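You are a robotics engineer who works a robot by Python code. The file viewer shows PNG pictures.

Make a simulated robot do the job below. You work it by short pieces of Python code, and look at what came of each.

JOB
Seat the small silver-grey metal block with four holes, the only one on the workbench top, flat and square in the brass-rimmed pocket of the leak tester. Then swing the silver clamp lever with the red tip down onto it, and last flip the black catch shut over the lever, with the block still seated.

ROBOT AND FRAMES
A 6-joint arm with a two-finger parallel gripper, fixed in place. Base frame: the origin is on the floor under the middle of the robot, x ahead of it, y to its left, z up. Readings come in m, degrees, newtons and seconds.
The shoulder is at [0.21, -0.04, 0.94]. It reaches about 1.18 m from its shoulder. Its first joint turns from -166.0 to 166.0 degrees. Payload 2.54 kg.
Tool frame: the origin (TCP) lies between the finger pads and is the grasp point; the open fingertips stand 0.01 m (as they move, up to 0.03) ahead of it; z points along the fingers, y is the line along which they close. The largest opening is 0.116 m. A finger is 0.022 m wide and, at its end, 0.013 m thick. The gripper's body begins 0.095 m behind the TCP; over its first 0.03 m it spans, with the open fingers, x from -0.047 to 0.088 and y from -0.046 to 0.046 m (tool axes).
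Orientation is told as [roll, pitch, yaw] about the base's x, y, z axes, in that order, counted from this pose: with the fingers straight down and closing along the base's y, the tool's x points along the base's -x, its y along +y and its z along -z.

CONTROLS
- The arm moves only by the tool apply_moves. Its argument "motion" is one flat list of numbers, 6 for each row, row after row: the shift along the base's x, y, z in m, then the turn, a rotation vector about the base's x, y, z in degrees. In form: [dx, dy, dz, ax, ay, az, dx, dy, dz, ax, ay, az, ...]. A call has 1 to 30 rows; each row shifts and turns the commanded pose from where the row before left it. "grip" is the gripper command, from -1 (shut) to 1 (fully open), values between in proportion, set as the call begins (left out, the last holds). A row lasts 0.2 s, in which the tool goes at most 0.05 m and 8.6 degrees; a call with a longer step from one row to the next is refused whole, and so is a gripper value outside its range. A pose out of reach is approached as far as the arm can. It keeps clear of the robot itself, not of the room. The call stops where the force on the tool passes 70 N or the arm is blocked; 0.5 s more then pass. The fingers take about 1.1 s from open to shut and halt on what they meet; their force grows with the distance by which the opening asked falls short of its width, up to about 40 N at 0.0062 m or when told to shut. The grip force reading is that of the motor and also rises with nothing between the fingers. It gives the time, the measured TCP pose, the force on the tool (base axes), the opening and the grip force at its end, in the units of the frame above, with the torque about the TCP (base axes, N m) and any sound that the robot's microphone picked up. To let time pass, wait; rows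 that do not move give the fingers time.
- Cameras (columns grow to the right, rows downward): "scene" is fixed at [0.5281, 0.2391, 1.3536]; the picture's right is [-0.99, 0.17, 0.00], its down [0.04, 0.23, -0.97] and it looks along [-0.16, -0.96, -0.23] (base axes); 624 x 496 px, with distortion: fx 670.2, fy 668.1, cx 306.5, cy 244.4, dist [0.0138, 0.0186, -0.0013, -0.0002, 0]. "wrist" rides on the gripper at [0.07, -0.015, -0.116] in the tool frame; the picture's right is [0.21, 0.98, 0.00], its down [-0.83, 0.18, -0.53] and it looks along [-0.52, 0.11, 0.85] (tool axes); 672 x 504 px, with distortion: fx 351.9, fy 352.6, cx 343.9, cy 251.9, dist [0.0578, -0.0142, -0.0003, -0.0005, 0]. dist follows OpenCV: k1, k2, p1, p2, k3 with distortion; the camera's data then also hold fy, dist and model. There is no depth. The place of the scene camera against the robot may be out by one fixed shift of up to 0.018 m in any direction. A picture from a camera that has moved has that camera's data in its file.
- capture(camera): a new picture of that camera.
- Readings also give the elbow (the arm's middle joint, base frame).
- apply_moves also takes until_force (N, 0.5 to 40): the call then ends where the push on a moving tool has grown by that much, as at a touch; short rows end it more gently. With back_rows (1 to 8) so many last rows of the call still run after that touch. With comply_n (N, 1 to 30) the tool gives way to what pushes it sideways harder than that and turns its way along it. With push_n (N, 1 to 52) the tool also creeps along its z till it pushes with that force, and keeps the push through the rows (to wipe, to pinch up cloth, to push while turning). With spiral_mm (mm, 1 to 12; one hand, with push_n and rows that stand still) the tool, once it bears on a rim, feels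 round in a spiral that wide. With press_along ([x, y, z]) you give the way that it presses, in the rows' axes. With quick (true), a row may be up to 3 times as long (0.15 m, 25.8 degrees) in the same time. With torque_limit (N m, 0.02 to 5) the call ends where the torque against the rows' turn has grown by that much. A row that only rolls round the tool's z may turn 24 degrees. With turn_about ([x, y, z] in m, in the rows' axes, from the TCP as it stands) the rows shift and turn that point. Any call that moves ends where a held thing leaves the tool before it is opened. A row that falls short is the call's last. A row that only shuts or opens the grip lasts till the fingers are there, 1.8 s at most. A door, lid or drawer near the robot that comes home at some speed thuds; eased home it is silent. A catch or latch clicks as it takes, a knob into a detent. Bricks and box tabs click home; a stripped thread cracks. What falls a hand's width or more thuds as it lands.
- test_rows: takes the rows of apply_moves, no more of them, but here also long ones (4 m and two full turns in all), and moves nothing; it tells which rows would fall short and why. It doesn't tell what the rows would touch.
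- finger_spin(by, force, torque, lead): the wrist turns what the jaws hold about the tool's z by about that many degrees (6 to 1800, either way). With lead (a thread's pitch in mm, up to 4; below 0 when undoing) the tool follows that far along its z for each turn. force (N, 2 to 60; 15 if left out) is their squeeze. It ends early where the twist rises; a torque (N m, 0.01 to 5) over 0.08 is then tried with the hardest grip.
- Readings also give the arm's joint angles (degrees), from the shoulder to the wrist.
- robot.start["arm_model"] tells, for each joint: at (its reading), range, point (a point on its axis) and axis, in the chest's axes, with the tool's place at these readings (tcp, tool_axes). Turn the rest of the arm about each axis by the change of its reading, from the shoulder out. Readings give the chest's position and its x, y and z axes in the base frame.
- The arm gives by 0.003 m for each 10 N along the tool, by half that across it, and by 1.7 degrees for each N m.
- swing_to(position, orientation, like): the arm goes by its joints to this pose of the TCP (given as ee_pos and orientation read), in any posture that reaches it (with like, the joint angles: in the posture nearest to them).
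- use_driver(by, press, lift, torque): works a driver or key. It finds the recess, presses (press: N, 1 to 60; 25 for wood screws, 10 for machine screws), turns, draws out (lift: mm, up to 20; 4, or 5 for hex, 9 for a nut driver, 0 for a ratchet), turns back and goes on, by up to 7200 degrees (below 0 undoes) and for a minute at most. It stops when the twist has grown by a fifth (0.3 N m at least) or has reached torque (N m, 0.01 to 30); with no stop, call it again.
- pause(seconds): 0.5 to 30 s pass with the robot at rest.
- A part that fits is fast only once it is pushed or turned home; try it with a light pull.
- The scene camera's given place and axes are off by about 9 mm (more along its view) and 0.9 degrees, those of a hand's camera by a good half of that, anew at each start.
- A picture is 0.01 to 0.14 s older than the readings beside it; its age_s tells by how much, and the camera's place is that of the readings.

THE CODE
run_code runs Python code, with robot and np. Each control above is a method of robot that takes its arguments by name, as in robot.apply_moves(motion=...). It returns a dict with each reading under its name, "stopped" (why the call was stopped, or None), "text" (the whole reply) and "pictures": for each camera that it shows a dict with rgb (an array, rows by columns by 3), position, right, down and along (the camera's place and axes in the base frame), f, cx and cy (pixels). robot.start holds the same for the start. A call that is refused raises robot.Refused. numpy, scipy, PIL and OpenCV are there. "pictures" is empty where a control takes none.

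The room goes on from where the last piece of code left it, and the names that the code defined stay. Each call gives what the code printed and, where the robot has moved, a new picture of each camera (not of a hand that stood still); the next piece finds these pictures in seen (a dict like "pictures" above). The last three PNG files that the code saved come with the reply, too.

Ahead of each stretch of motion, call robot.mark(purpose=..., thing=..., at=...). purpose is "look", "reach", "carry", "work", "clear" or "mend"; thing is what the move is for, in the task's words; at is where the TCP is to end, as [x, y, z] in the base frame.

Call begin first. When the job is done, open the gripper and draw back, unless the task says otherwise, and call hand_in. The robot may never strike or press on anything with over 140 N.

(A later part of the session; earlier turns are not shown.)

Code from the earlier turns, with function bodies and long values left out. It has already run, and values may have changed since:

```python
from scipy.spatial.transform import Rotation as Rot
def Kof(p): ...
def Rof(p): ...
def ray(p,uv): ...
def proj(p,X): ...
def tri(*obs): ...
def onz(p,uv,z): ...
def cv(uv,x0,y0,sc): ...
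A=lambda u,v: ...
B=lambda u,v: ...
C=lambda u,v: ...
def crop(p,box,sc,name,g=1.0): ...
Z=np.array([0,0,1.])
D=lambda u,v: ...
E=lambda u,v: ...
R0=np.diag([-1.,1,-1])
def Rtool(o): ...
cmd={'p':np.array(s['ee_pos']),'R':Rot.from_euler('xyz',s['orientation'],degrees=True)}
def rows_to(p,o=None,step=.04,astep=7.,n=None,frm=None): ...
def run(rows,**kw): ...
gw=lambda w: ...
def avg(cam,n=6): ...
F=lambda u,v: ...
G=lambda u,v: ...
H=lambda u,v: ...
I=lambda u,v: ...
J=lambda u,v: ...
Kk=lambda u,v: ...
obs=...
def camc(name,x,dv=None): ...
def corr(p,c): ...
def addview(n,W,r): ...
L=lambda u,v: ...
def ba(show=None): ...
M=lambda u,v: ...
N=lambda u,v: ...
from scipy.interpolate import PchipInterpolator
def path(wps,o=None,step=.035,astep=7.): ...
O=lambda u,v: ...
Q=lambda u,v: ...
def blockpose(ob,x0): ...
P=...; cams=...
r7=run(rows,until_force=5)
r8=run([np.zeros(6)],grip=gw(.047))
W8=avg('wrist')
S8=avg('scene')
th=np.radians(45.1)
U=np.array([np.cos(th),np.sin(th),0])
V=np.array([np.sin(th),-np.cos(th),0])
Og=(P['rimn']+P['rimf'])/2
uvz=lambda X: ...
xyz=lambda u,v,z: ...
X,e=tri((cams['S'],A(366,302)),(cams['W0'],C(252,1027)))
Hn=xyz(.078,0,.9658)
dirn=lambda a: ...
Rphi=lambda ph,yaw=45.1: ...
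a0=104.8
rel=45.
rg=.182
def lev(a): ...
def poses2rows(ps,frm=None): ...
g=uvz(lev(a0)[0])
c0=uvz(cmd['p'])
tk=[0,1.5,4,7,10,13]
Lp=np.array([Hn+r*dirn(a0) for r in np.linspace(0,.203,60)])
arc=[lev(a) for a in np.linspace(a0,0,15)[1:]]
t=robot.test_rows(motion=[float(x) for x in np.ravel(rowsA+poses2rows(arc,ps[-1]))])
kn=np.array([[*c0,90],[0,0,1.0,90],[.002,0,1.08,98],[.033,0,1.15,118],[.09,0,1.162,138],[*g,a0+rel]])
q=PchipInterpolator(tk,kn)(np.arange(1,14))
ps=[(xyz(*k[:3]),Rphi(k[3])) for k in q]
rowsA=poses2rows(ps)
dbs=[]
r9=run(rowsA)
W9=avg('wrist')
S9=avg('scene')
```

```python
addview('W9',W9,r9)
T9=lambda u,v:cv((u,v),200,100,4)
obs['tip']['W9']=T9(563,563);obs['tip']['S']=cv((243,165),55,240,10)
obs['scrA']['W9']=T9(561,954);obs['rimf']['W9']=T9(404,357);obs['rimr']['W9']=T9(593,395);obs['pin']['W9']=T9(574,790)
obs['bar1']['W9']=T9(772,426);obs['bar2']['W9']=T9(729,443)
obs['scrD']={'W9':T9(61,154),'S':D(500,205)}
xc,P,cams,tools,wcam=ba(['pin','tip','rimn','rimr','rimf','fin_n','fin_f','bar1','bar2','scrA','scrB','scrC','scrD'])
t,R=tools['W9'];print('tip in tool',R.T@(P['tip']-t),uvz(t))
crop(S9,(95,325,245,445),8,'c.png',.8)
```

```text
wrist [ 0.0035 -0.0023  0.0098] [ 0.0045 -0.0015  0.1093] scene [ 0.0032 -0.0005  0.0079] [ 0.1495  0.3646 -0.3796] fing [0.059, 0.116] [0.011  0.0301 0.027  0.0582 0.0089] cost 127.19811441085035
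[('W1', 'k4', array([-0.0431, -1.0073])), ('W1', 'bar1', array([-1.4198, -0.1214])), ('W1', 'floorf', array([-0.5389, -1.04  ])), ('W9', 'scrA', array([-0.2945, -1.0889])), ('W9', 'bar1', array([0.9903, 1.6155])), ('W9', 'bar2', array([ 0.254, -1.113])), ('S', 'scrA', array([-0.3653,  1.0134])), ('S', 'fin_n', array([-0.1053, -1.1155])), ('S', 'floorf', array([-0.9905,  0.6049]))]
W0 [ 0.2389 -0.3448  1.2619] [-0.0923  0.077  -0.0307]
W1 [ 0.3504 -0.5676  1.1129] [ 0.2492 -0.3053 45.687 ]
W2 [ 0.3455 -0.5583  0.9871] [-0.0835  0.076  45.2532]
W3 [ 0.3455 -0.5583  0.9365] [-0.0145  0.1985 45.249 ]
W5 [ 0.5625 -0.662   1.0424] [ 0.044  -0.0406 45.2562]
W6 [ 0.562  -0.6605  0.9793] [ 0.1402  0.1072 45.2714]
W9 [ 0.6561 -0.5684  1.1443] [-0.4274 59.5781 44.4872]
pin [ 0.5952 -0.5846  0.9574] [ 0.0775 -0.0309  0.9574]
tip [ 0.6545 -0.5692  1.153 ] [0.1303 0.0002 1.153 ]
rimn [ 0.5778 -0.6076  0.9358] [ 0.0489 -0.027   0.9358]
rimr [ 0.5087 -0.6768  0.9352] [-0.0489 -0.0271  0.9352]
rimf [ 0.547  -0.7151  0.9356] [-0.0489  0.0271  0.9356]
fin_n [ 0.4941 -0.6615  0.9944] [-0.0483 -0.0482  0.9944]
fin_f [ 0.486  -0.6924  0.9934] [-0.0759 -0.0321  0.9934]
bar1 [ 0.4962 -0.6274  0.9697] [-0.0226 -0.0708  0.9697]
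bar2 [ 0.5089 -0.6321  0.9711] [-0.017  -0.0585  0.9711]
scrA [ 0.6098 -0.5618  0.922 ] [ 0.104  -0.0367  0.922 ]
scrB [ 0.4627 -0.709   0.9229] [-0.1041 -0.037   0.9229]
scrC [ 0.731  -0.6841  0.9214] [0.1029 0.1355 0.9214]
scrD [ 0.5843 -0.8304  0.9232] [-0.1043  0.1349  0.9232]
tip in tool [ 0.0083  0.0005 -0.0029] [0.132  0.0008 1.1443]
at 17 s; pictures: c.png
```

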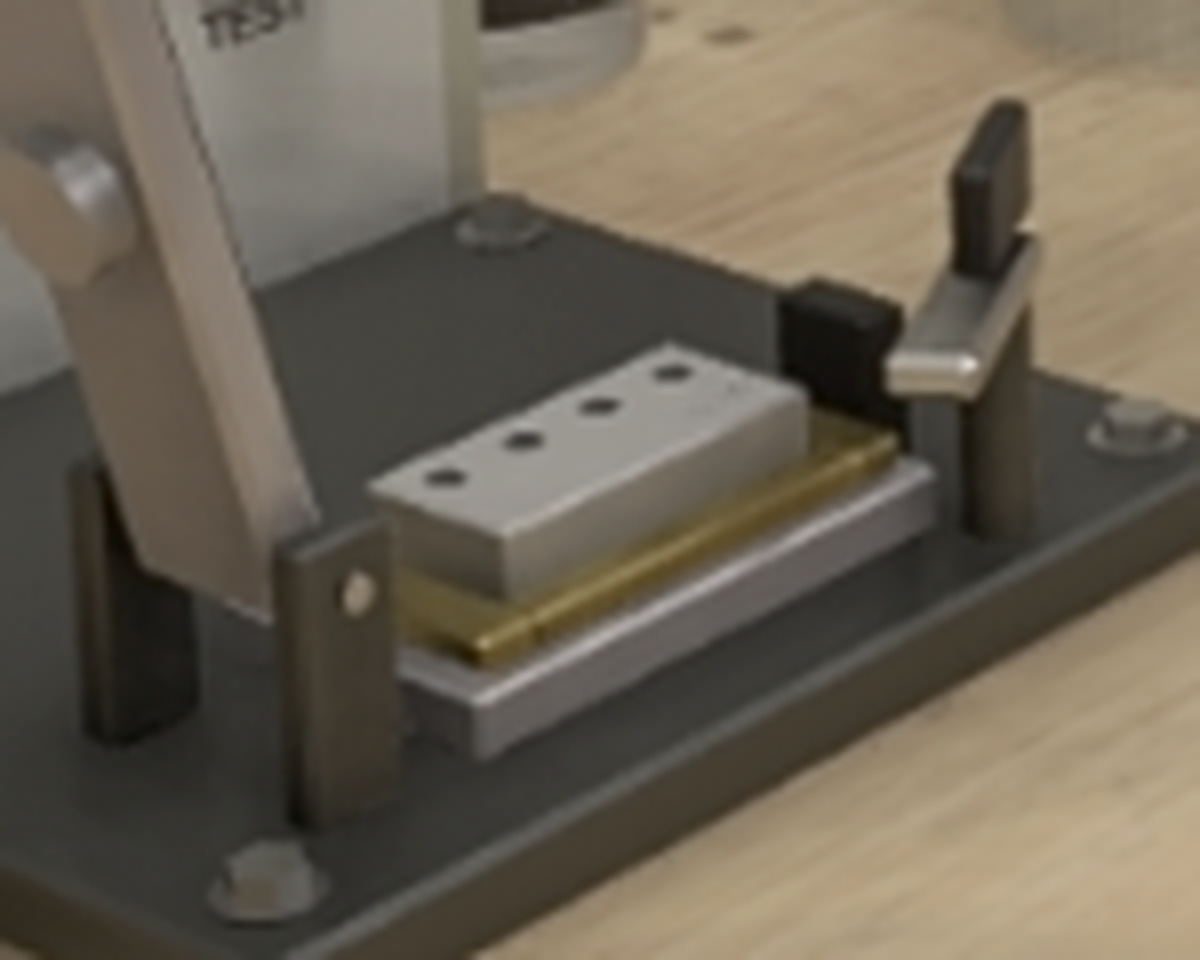

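```python
Hn=xyz(.0778,0,.9571);a0=105.
tg=Hn+.182*dirn(a0)+.016*dirn(a0+45)
d=tg-tools['W9'][0];print(uvz(tg),d)
robot.mark(purpose='reach',thing='red tip of the silver clamp lever',at=tg.tolist())
r10=run([np.r_[d,0,0,0]]+[np.zeros(6)]*4,grip=gw(.014))
print(uvz(np.array(r10['ee_pos'])))
W10=avg('wrist');S10=avg('scene')
crop(W10,(200,100,480,360),4,'b.png')
crop(S10,(0,200,160,330),7,'c.png',.8)
```

```text
[ 0.1388 -0.      1.1409] [ 0.0042  0.0053 -0.0034]
time_s: 18.4
ee_pos: [0.66, -0.5625, 1.1431]
orientation: [-0.3, 59.7, 44.5]
wrist_force: [0.0, 0.7, 0.9]
mean force: [0.2, -0.26, -0.01]
wrist_torque: [-0.04, -0.05, -0.02]
width: 0.018
grasp_force: 23.0
joint angles: [31.9, 28.8, 0.0, 99.0, -58.9, 101.2, -83.0]
elbow: [0.3914, -0.1544, 1.331]
joints allow a turn about the tool's z of: [250.0, -90.0]
chest position: [0.2116, -0.0022, 0.9391]
chest axes: [[1.0, 0.0, -0.0009], [0.0, 1.0, 0.0014], [0.0009, -0.0014, 1.0]]
[ 0.1389 -0.0006  1.1431]
at 18 s; pictures: scene, wrist, b.png, c.png
```

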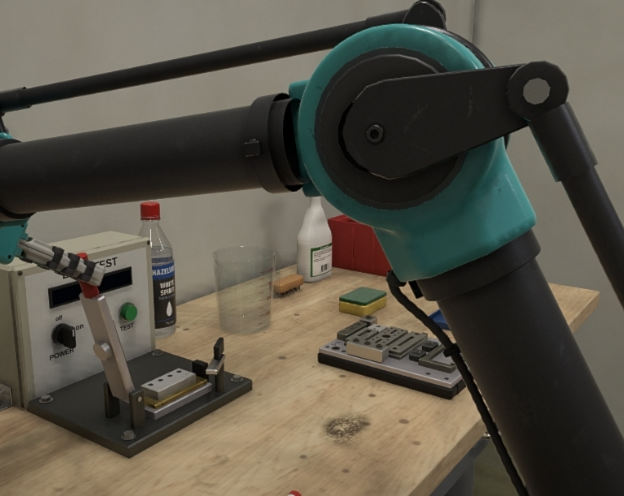

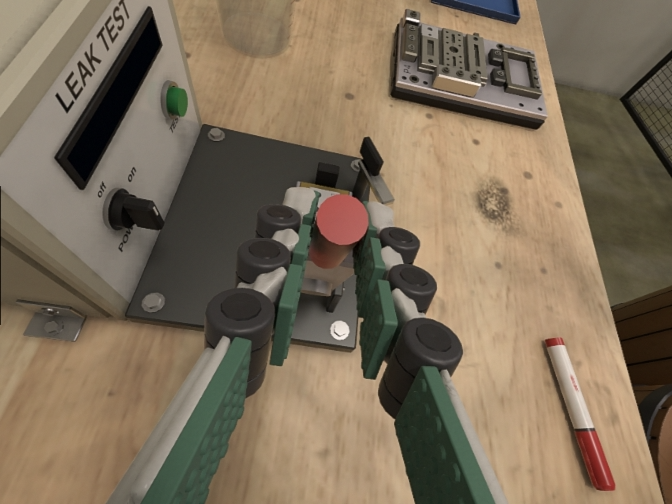

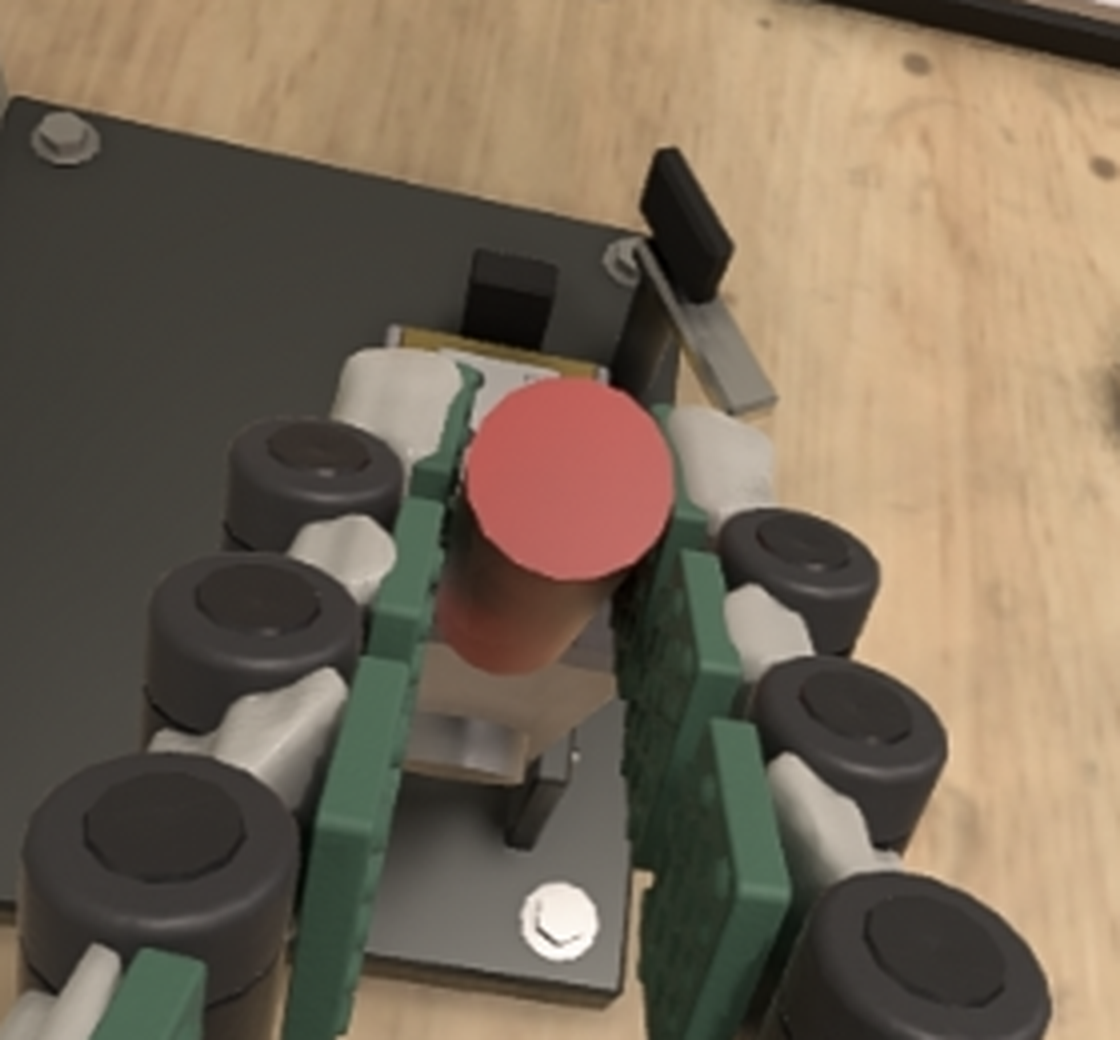

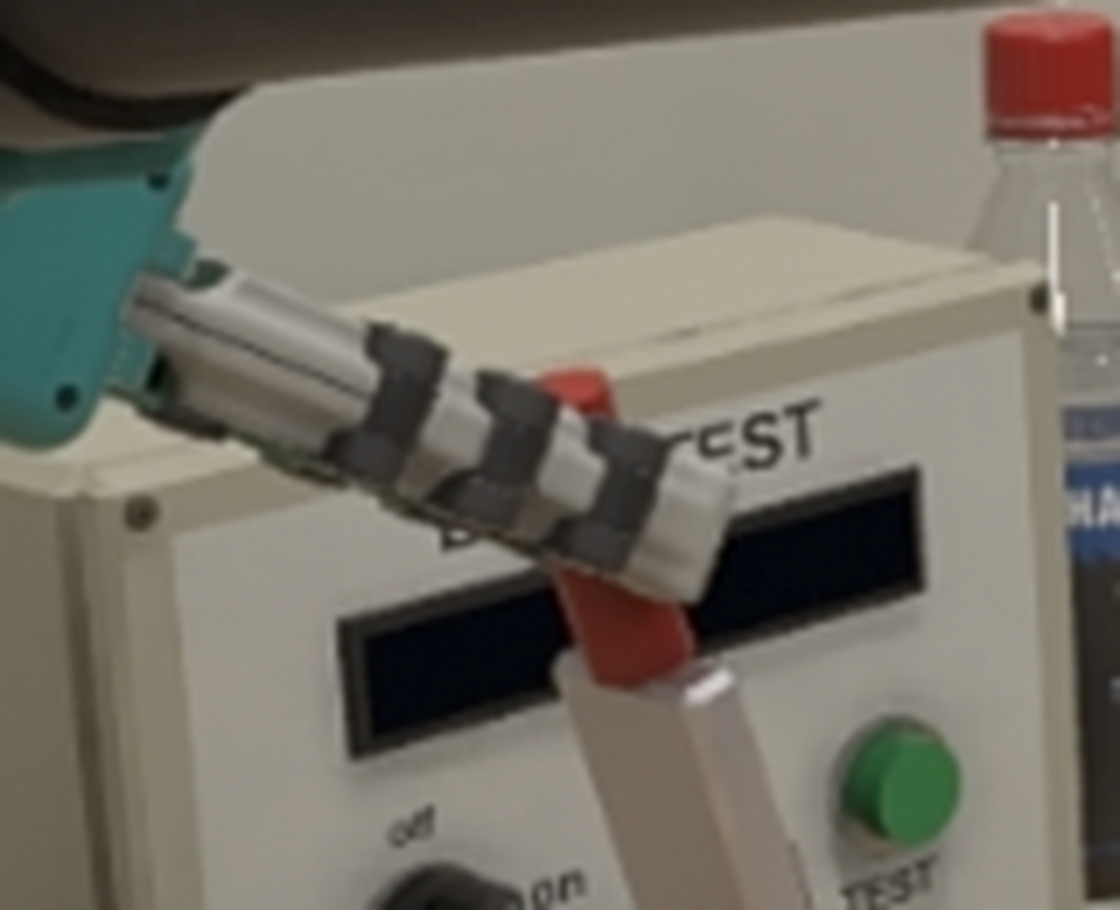

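```python
pg=xyz(.1389,-.0003,1.142);Rg=cmd['R']
def lev(a):
    Rr=Rot.from_rotvec(-V*(a-a0),degrees=True);return Hn+Rr.apply(pg-Hn),Rr*Rg
def arcrows(al): return poses2rows([lev(a) for a in al[1:]],lev(al[0]))
robot.mark(purpose='work',thing='silver clamp lever',at=lev(0)[0].tolist())
r11=run(arcrows([105,103,99,94,89,84,79,74,69,64,60]))
print(uvz(np.array(r11['ee_pos'])),uvz(lev(60)[0]))
if not r11['stopped'] and np.linalg.norm(r11['wrist_force'])<12:
    r12=run(arcrows([60,56,51,46,41,36,31,26,21,16,12,10]))
    print(uvz(np.array(r12['ee_pos'])),uvz(lev(10)[0]))
W12=avg('wrist');S12=avg('scene')
crop(S12,(95,280,305,445),6,'c.png',.8)
```

```text
time_s: 20.9
ee_pos: [0.5553, -0.6679, 1.1303]
orientation: [-0.1, 14.7, 45.0]
wrist_force: [2.3, -3.0, -0.9]
wrist_torque: [-0.08, -0.12, 0.04]
width: 0.018
grasp_force: 23.3
joint angles: [56.3, 27.4, 0.0, 85.0, -14.4, 86.8, -101.0]
elbow: [0.3233, -0.2098, 1.3345]
joints allow a turn about the tool's z of: [270.0, -70.0]
chest position: [0.2115, -0.002, 0.9388]
chest axes: [[1.0, 0.0002, -0.0009], [-0.0002, 1.0, 0.0021], [0.0009, -0.0021, 1.0]]
[-0.0096 -0.0004  1.1303] [-0.0097 -0.0003  1.131 ]
time_s: 23.6
ee_pos: [0.4845, -0.7391, 1.0021]
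orientation: [0.0, -35.4, 45.2]
wrist_force: [4.0, 3.9, -2.6]
wrist_torque: [0.03, -0.01, -0.07]
width: 0.018
grasp_force: 23.5
joint angles: [77.8, 46.6, 0.0, 96.1, 30.8, 108.3, -117.9]
elbow: [0.2767, -0.3536, 1.245]
joints allow a turn about the tool's z of: [290.0, -50.0]
chest position: [0.2115, -0.0021, 0.9388]
chest axes: [[1.0, 0.0001, -0.0008], [-0.0001, 1.0, 0.0024], [0.0008, -0.0024, 1.0]]
[-0.11   -0.0002  1.0021] [-0.1117 -0.0003  1.0019]
at 24 s; pictures: scene, wrist, c.png
```

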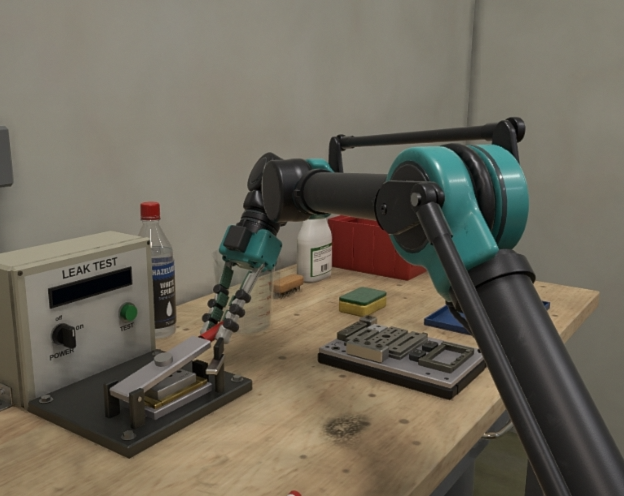

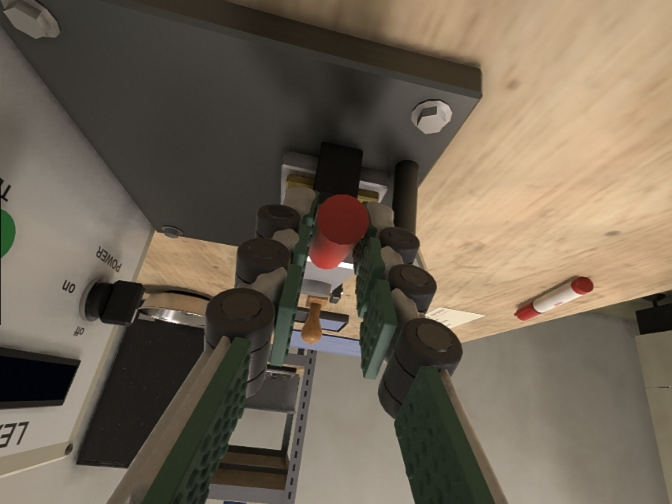

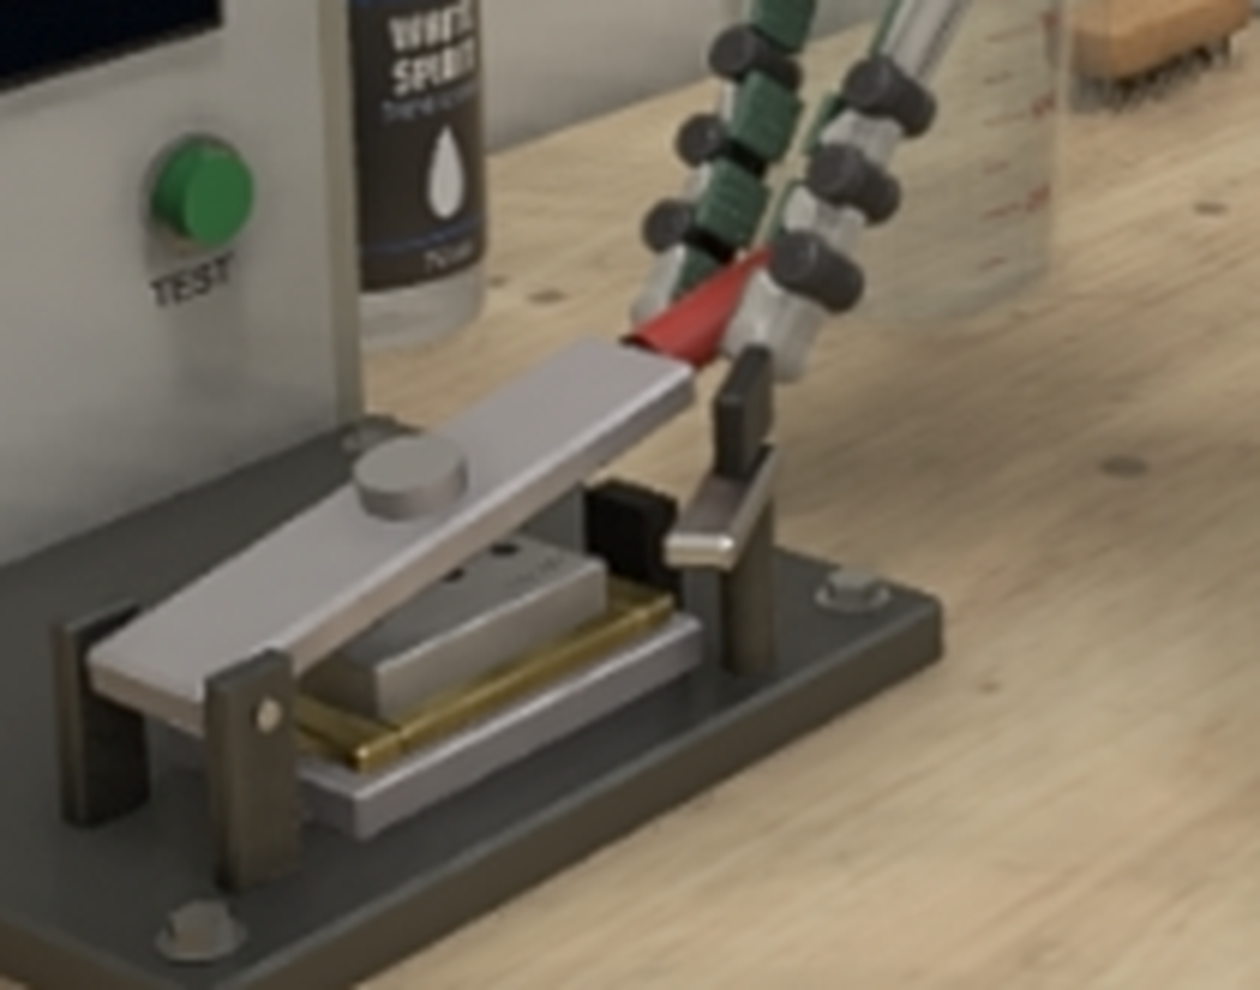

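```python
rows=arcrows([10,8.6,7.2,5.8,4.4,3,2,1.3,.7,.2,-.2,-.6,-1,-1.4,-1.8])
rows[0][:3]+=U*.0006;rows[1][:3]+=U*.0006
r13=run(rows,until_force=8)
print(uvz(np.array(r13['ee_pos'])),uvz(lev(0)[0]))
W13=avg('wrist');S13=avg('scene')
crop(S13,(95,305,265,445),7,'c.png',.8)
crop(W13,(200,100,480,360),4,'b.png',.7)
```

```text
time_s: 26.6
ee_pos: [0.4806, -0.7427, 0.9681]
orientation: [0.3, -46.1, 45.0]
wrist_force: [1.5, -0.3, -0.8]
wrist_torque: [0.0, -0.06, -0.01]
width: 0.018
grasp_force: 23.3
joint angles: [80.0, 51.9, 0.0, 100.7, 40.3, 114.5, -116.0]
elbow: [0.2727, -0.3869, 1.2181]
joints allow a turn about the tool's z of: [280.0, -50.0]
chest position: [0.2117, -0.0031, 0.9391]
chest axes: [[1.0, 0.0, -0.0006], [0.0, 1.0, 0.0027], [0.0006, -0.0027, 1.0]]
stopped in row 13: the force on the tool changed by as much as was asked; the commanded pose now lies on the row's line, as far along as the tool got
[-0.1153 -0.0005  0.9681] [-0.1166 -0.0003  0.9683]
at 27 s; pictures: scene, wrist, c.png, b.png
```

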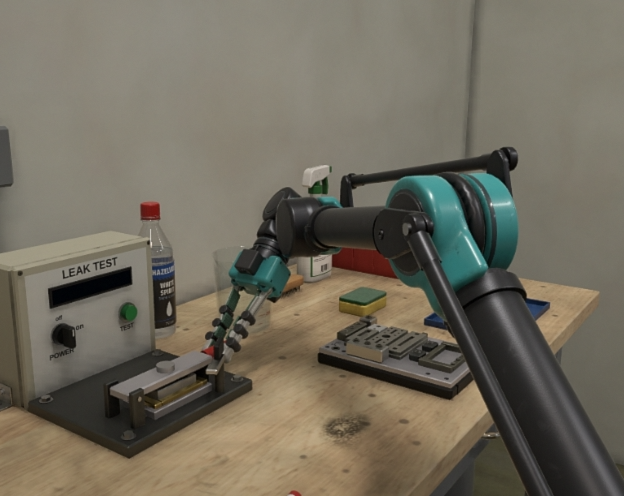

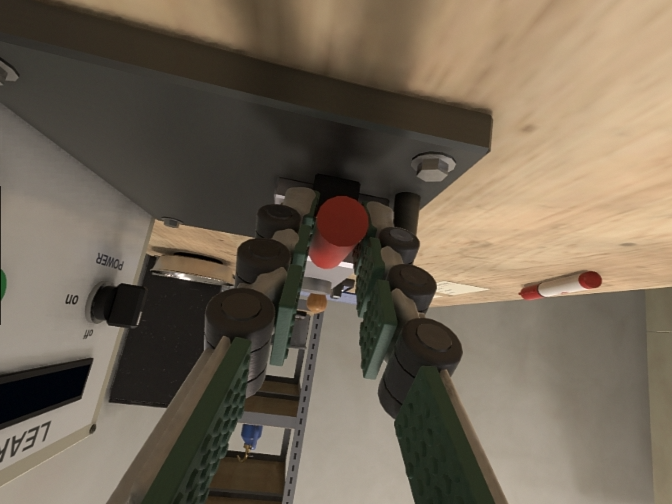

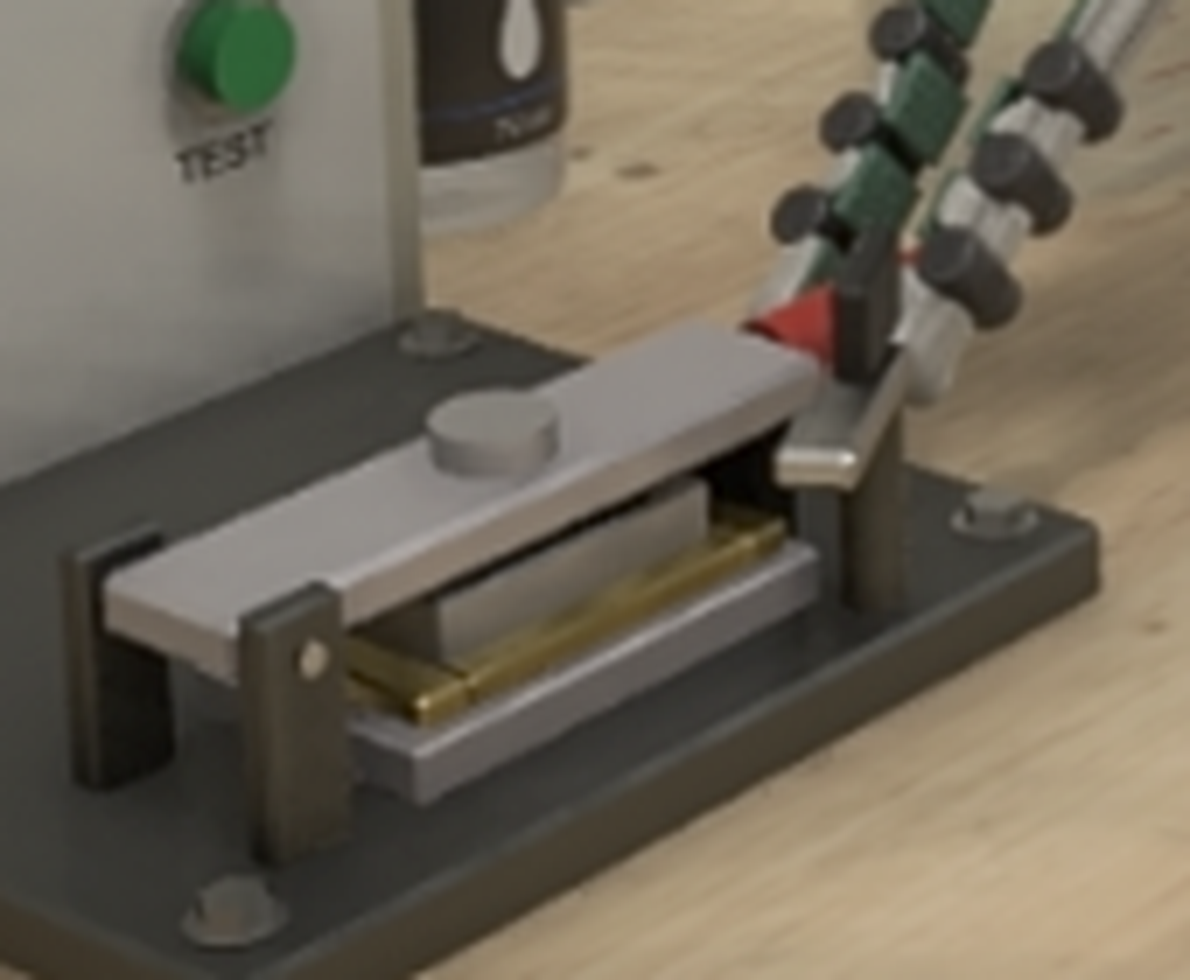

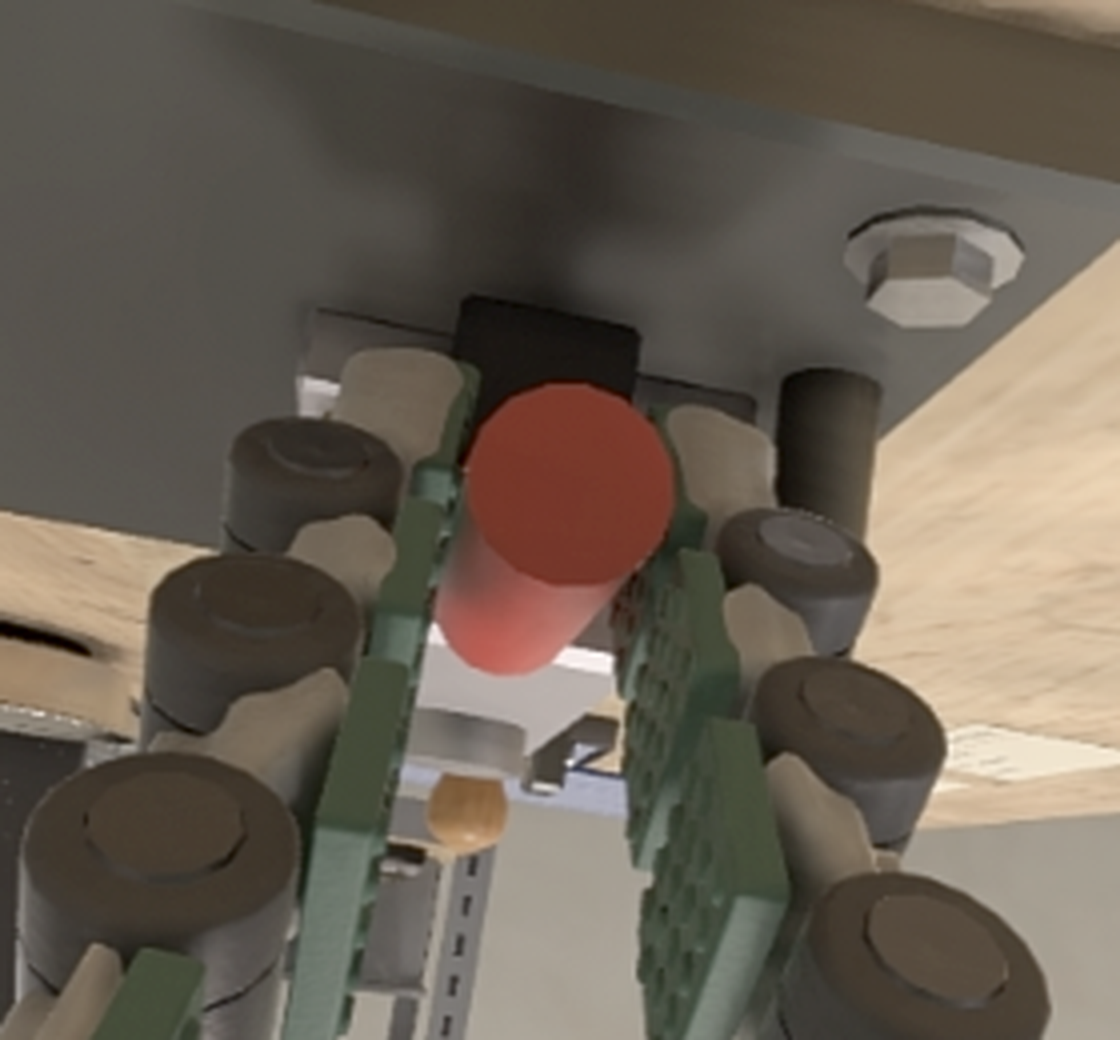

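```python
T6=lambda u,v:cv((u,v),420,0,5)
for n,a,b in [('f1',(565,152),(1040,130)),('f2',(673,113),(1087,110)),('f4',(574,852),(1077,485))]:
    X,e=tri((cams['W6'],T6(*a)),(cams['W5'],O(*b)));print(n,uvz(X),e,uvz(onz(cams['W6'],T6(*a),.994)),uvz(onz(cams['W5'],O(*b),.994)))
for a in [(670,700),(681,800),(694,97)]: print(uvz(onz(cams['W6'],T6(*a),.994)))
for a in [(320,365),(387,1168),(568,1123),(560,875),(398,745)]: print('bar',uvz(onz(cams['W6'],T6(*a),.9715)))
c13=wcam(r13['ee_pos'],Rtool(r13['orientation']))
print('scrB check',(proj(c13,P['scrB'])-[200,100]+.5)*4)
# post axis: intersect vertical planes through its centre line
ls=[]
for c,uv in [(c13,T9(828,440)),(cams['S'],D(999,470)),(cams['W1'],I(400,405)),(cams['W9'],T9(640,370))]:
    o,d=ray(c,uv);n=np.array([-d[1],d[0]]);n/=np.linalg.norm(n);ls.append((n,n@o[:2]))
sol=np.linalg.lstsq(np.array([l[0] for l in ls]),np.array([l[1] for l in ls]),rcond=None);print('post',uvz(np.r_[sol[0],0]),np.sqrt(sol[1]))
```

```text
f1 [-0.075  -0.0312  0.9904] [0.0001, 0.0001] [-0.0748 -0.0296  0.994 ] [-0.0748 -0.0302  0.994 ]
f2 [-0.0772 -0.0345  0.9916] [0.0, 0.0] [-0.077  -0.0334  0.994 ] [-0.077  -0.0338  0.994 ]
f4 [-0.0465 -0.0468  0.9925] [0.0002, 0.0002] [-0.0467 -0.0458  0.994 ] [-0.0468 -0.0463  0.994 ]
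[-0.0548 -0.0465  0.994 ]
[-0.0503 -0.0497  0.994 ]
[-0.0777 -0.0339  0.994 ]
bar [-0.0648 -0.0311  0.9715]
bar [-0.017  -0.0584  0.9715]
bar [-0.0232 -0.0694  0.9715]
bar [-0.04   -0.0596  0.9715]
bar [-0.0458 -0.0453  0.9715]
scrB check [[925.8238 291.7729]]
post [-0.0621 -0.0404  0.    ] [0.0004]
at 27 s; pictures: none, as the robot has not moved
```

```python
robot.mark(purpose='clear',thing='silver clamp lever',at=list(map(float,r13['ee_pos'])))
r14=run([np.zeros(6)],grip=gw(.034))
cmd['p']=(np.array(r13['ee_pos'])+r14['ee_pos'])/2;cmd['R']=Rot.from_euler('xyz',r14['orientation'],degrees=True)
tip0=uvz(cmd['p']+cmd['R'].apply([0,0,-.029]));print(tip0)
kn=np.array([[*tip0,44.2,45.1],[-.106,0,.975,50,45.1],[-.103,-.005,1.007,63,53],[-.080,-.028,1.016,81,68],[-.0621,-.0404,1.002,90,74.8]])
q=PchipInterpolator([0,2,4,7,10],kn)(np.arange(1,11))
ps=[(xyz(*k[:3])+Rphi(k[3],k[4]).apply([0,0,.029]),Rphi(k[3],k[4])) for k in q]
rows=poses2rows(ps);print([round(np.linalg.norm(r[3:]),1) for r in rows])
robot.mark(purpose='reach',thing='black catch',at=xyz(-.0621,-.0404,1.004).tolist())
r15=run(rows)
print(uvz(np.array(r15['ee_pos'])))
W15=avg('wrist');S15=avg('scene')
crop(S15,(95,305,265,445),7,'c.png',.8)
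crop(W15,(200,100,480,360),4,'b.png',.7)
```

```text
time_s: 27.3
ee_pos: [0.4803, -0.7426, 0.9685]
orientation: [0.3, -46.1, 45.0]
wrist_force: [-0.5, 0.0, 0.2]
mean force: [0.44, -0.33, -0.14]
wrist_torque: [-0.03, -0.01, 0.01]
width: 0.0335
grasp_force: 0.0
joint angles: [80.0, 51.9, 0.0, 100.7, 40.2, 114.5, -116.0]
elbow: [0.2727, -0.3869, 1.2181]
joints allow a turn about the tool's z of: [280.0, -50.0]
chest position: [0.2116, -0.003, 0.9391]
chest axes: [[1.0, 0.0, -0.0006], [0.0, 1.0, 0.0026], [0.0006, -0.0026, 1.0]]
[-0.0945 -0.0007  0.9482]
[np.float64(2.5), np.float64(3.6), np.float64(6.6), np.float64(8.7), np.float64(8.3), np.float64(8.5), np.float64(6.6), np.float64(4.8), np.float64(3.9), np.float64(2.6)]
Traceback (most recent call last):
  File "code27", line 11, in <module>
    r15=run(rows)
  File "code5", line 11, in run
    r=robot.apply_moves(motion=[float(x) for x in np.ravel(rows)],**kw)
Refused: row 4 steps farther than a row can; nothing moved
at 27 s; pictures: scene, wrist
```

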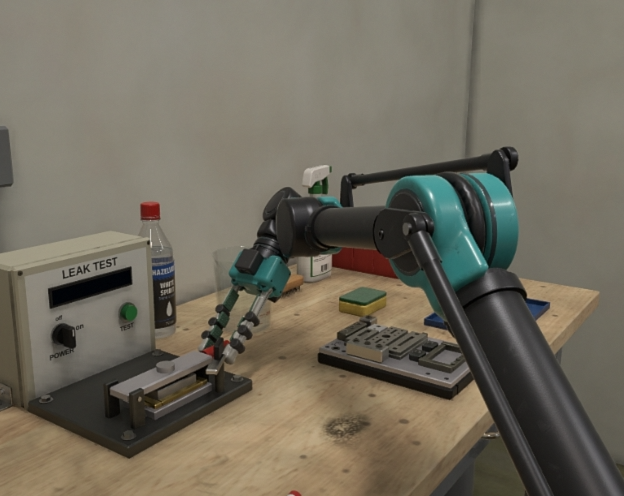

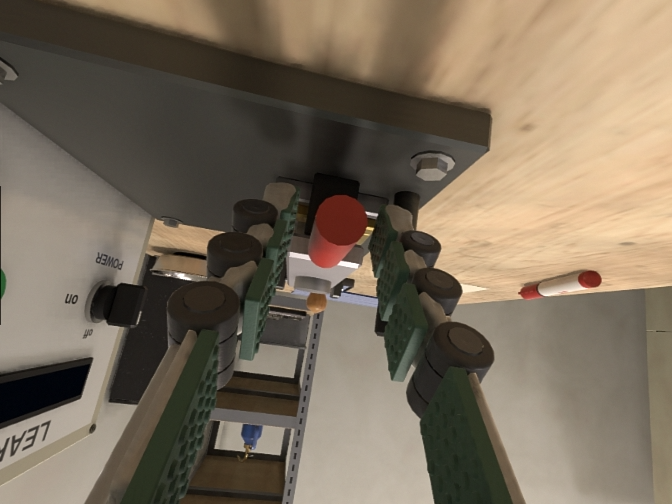

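```python
q=PchipInterpolator([0,2,4,7,10],kn)(np.linspace(0,10,13)[1:])
ps=[(xyz(*k[:3])+Rphi(k[3],k[4]).apply([0,0,.029]),Rphi(k[3],k[4])) for k in q]
rows=poses2rows(ps)
robot.mark(purpose='reach',thing='black catch',at=xyz(-.0621,-.0404,1.004).tolist())
r15=run(rows)
print(uvz(np.array(r15['ee_pos'])))
W15=avg('wrist');S15=avg('scene')
crop(S15,(95,305,265,445),7,'c.png',.8)
crop(W15,(200,100,480,360),4,'b.png',.7)
```

```text
time_s: 30.1
ee_pos: [0.49, -0.6775, 1.0302]
orientation: [-0.3, 0.0, 74.6]
wrist_force: [0.6, -0.9, 0.6]
wrist_torque: [-0.03, -0.02, -0.03]
width: 0.0335
grasp_force: 0.0
joint angles: [66.4, 27.1, 0.0, 98.5, 0.3, 89.8, -140.9]
elbow: [0.2882, -0.2252, 1.3331]
joints allow a turn about the tool's z of: [310.0, -30.0]
chest position: [0.2099, -0.0021, 0.9394]
chest axes: [[1.0, -0.0001, -0.0007], [0.0001, 1.0, 0.0019], [0.0007, -0.0019, 1.0]]
[-0.0625 -0.0398  1.0302]
at 30 s; pictures: scene, wrist, c.png, b.png
```

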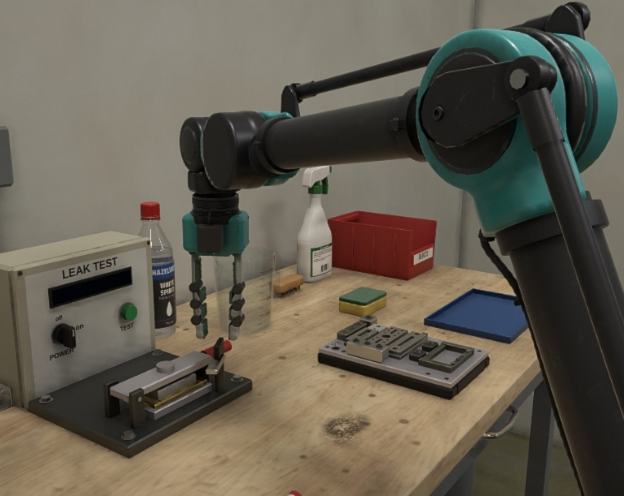

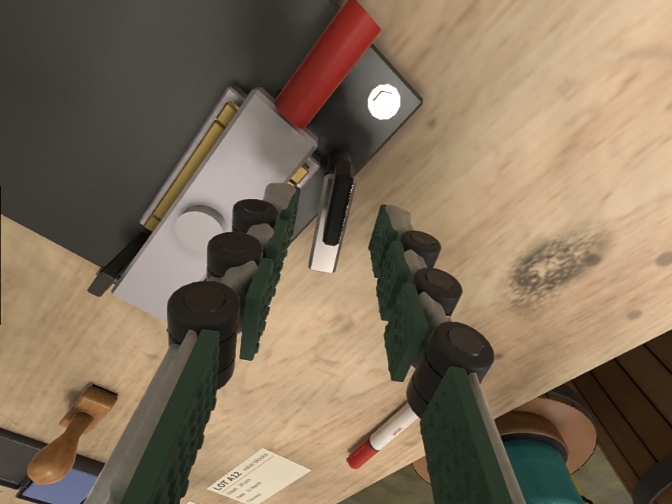

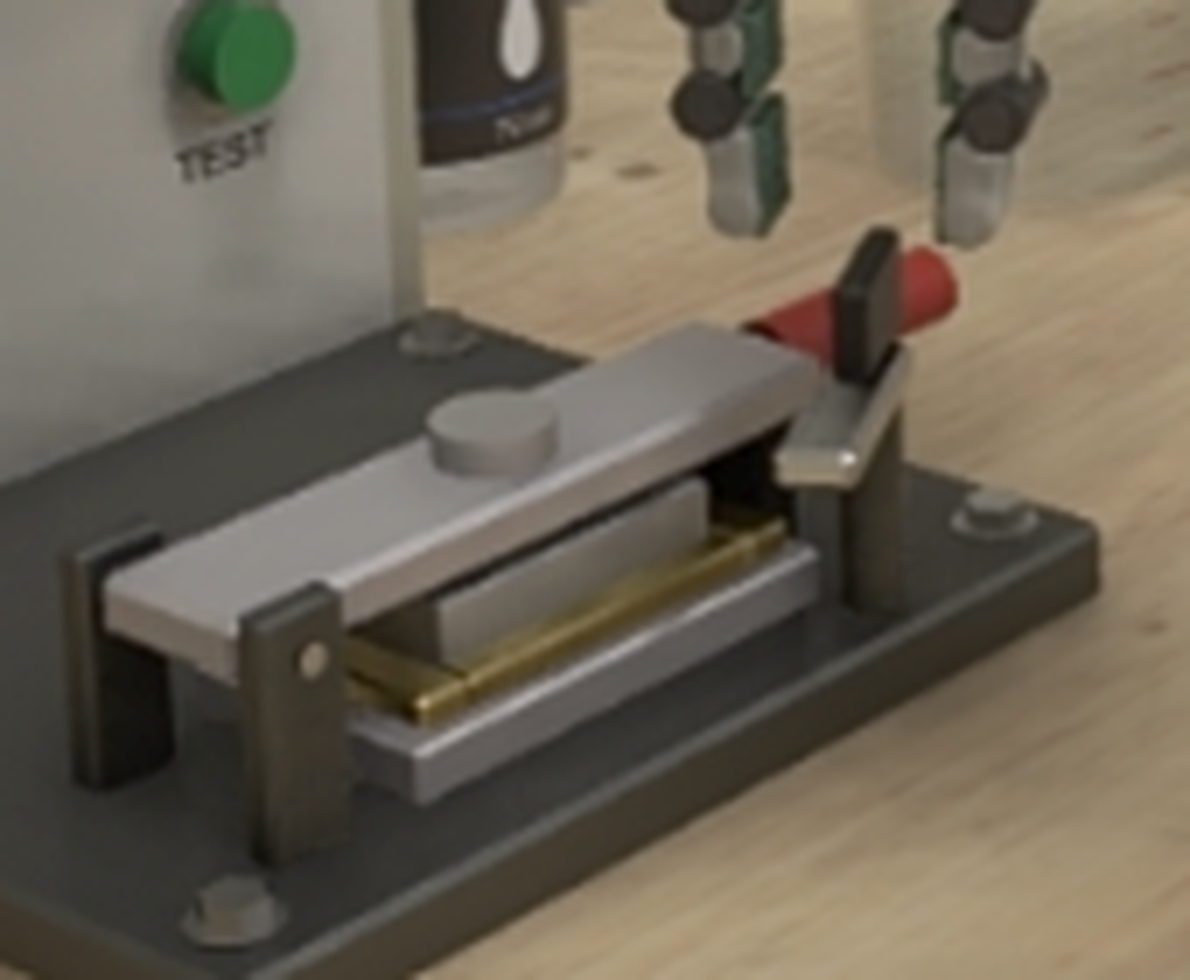

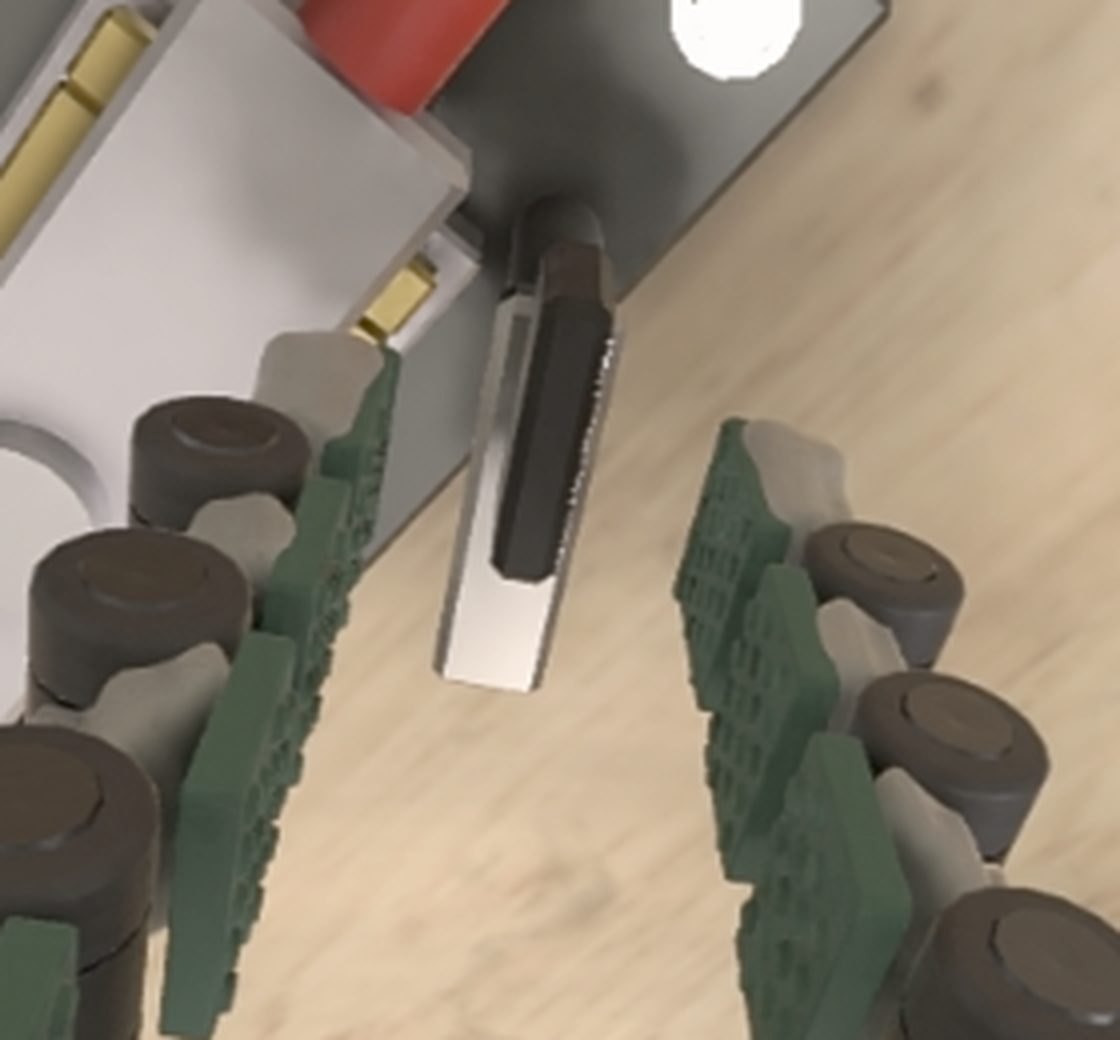

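```python
t=np.array(r15['ee_pos']);R=Rtool(r15['orientation']);c15=wcam(t,R)
e1=onz(c15,T9(576,316),.992);e2=onz(c15,T9(525,578),.992);print(R.T@(e1-t),R.T@(e2-t))
d=(e1+e2)/2-t;d[2]=1.0045-t[2];print(d)
assert np.linalg.norm(d[:2])<.003
r16=run([np.r_[d*f,0,0,0] for f in (.4,.4,.2)])
print(uvz(np.array(r16['ee_pos'])))
if np.linalg.norm(r16['wrist_force'])<3:
    r17=run([np.zeros(6)],grip=gw(.004))
W17=avg('wrist');S17=avg('scene')
crop(S17,(95,305,265,445),7,'c.png',.8)
crop(W17,(200,100,480,360),4,'b.png',.7)
```

```text
[0.0149 0.0003 0.0382] [-0.0183  0.0012  0.0382]
[-0.0001  0.0018 -0.0257]
time_s: 31.0
ee_pos: [0.4882, -0.6755, 1.0054]
orientation: [-0.3, -0.1, 74.6]
wrist_force: [-0.1, 0.3, 0.3]
wrist_torque: [0.01, -0.02, 0.03]
width: 0.0335
grasp_force: 0.0
joint angles: [66.4, 27.5, 0.0, 102.1, 0.4, 89.8, -140.9]
elbow: [0.2929, -0.2257, 1.3326]
joints allow a turn about the tool's z of: [310.0, -30.0]
chest position: [0.2099, -0.0022, 0.9394]
chest axes: [[1.0, 0.0, -0.0007], [0.0, 1.0, 0.002], [0.0007, -0.002, 1.0]]
[-0.0624 -0.0425  1.0054]
time_s: 32.9
ee_pos: [0.4903, -0.6752, 1.0041]
orientation: [-0.5, -0.1, 74.5]
wrist_force: [3.8, -2.0, 0.5]
mean force: [2.32, -1.18, -0.12]
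wrist_torque: [-0.07, 0.01, 0.01]
width: 0.0078
grasp_force: 23.4
joint angles: [66.4, 27.5, 0.0, 102.1, 0.5, 89.8, -140.9]
elbow: [0.2929, -0.2257, 1.3326]
joints allow a turn about the tool's z of: [310.0, -30.0]
chest position: [0.21, -0.0023, 0.9393]
chest axes: [[1.0, 0.0, -0.0008], [0.0, 1.0, 0.0021], [0.0008, -0.0021, 1.0]]
at 33 s; pictures: scene, wrist, c.png, b.png
```

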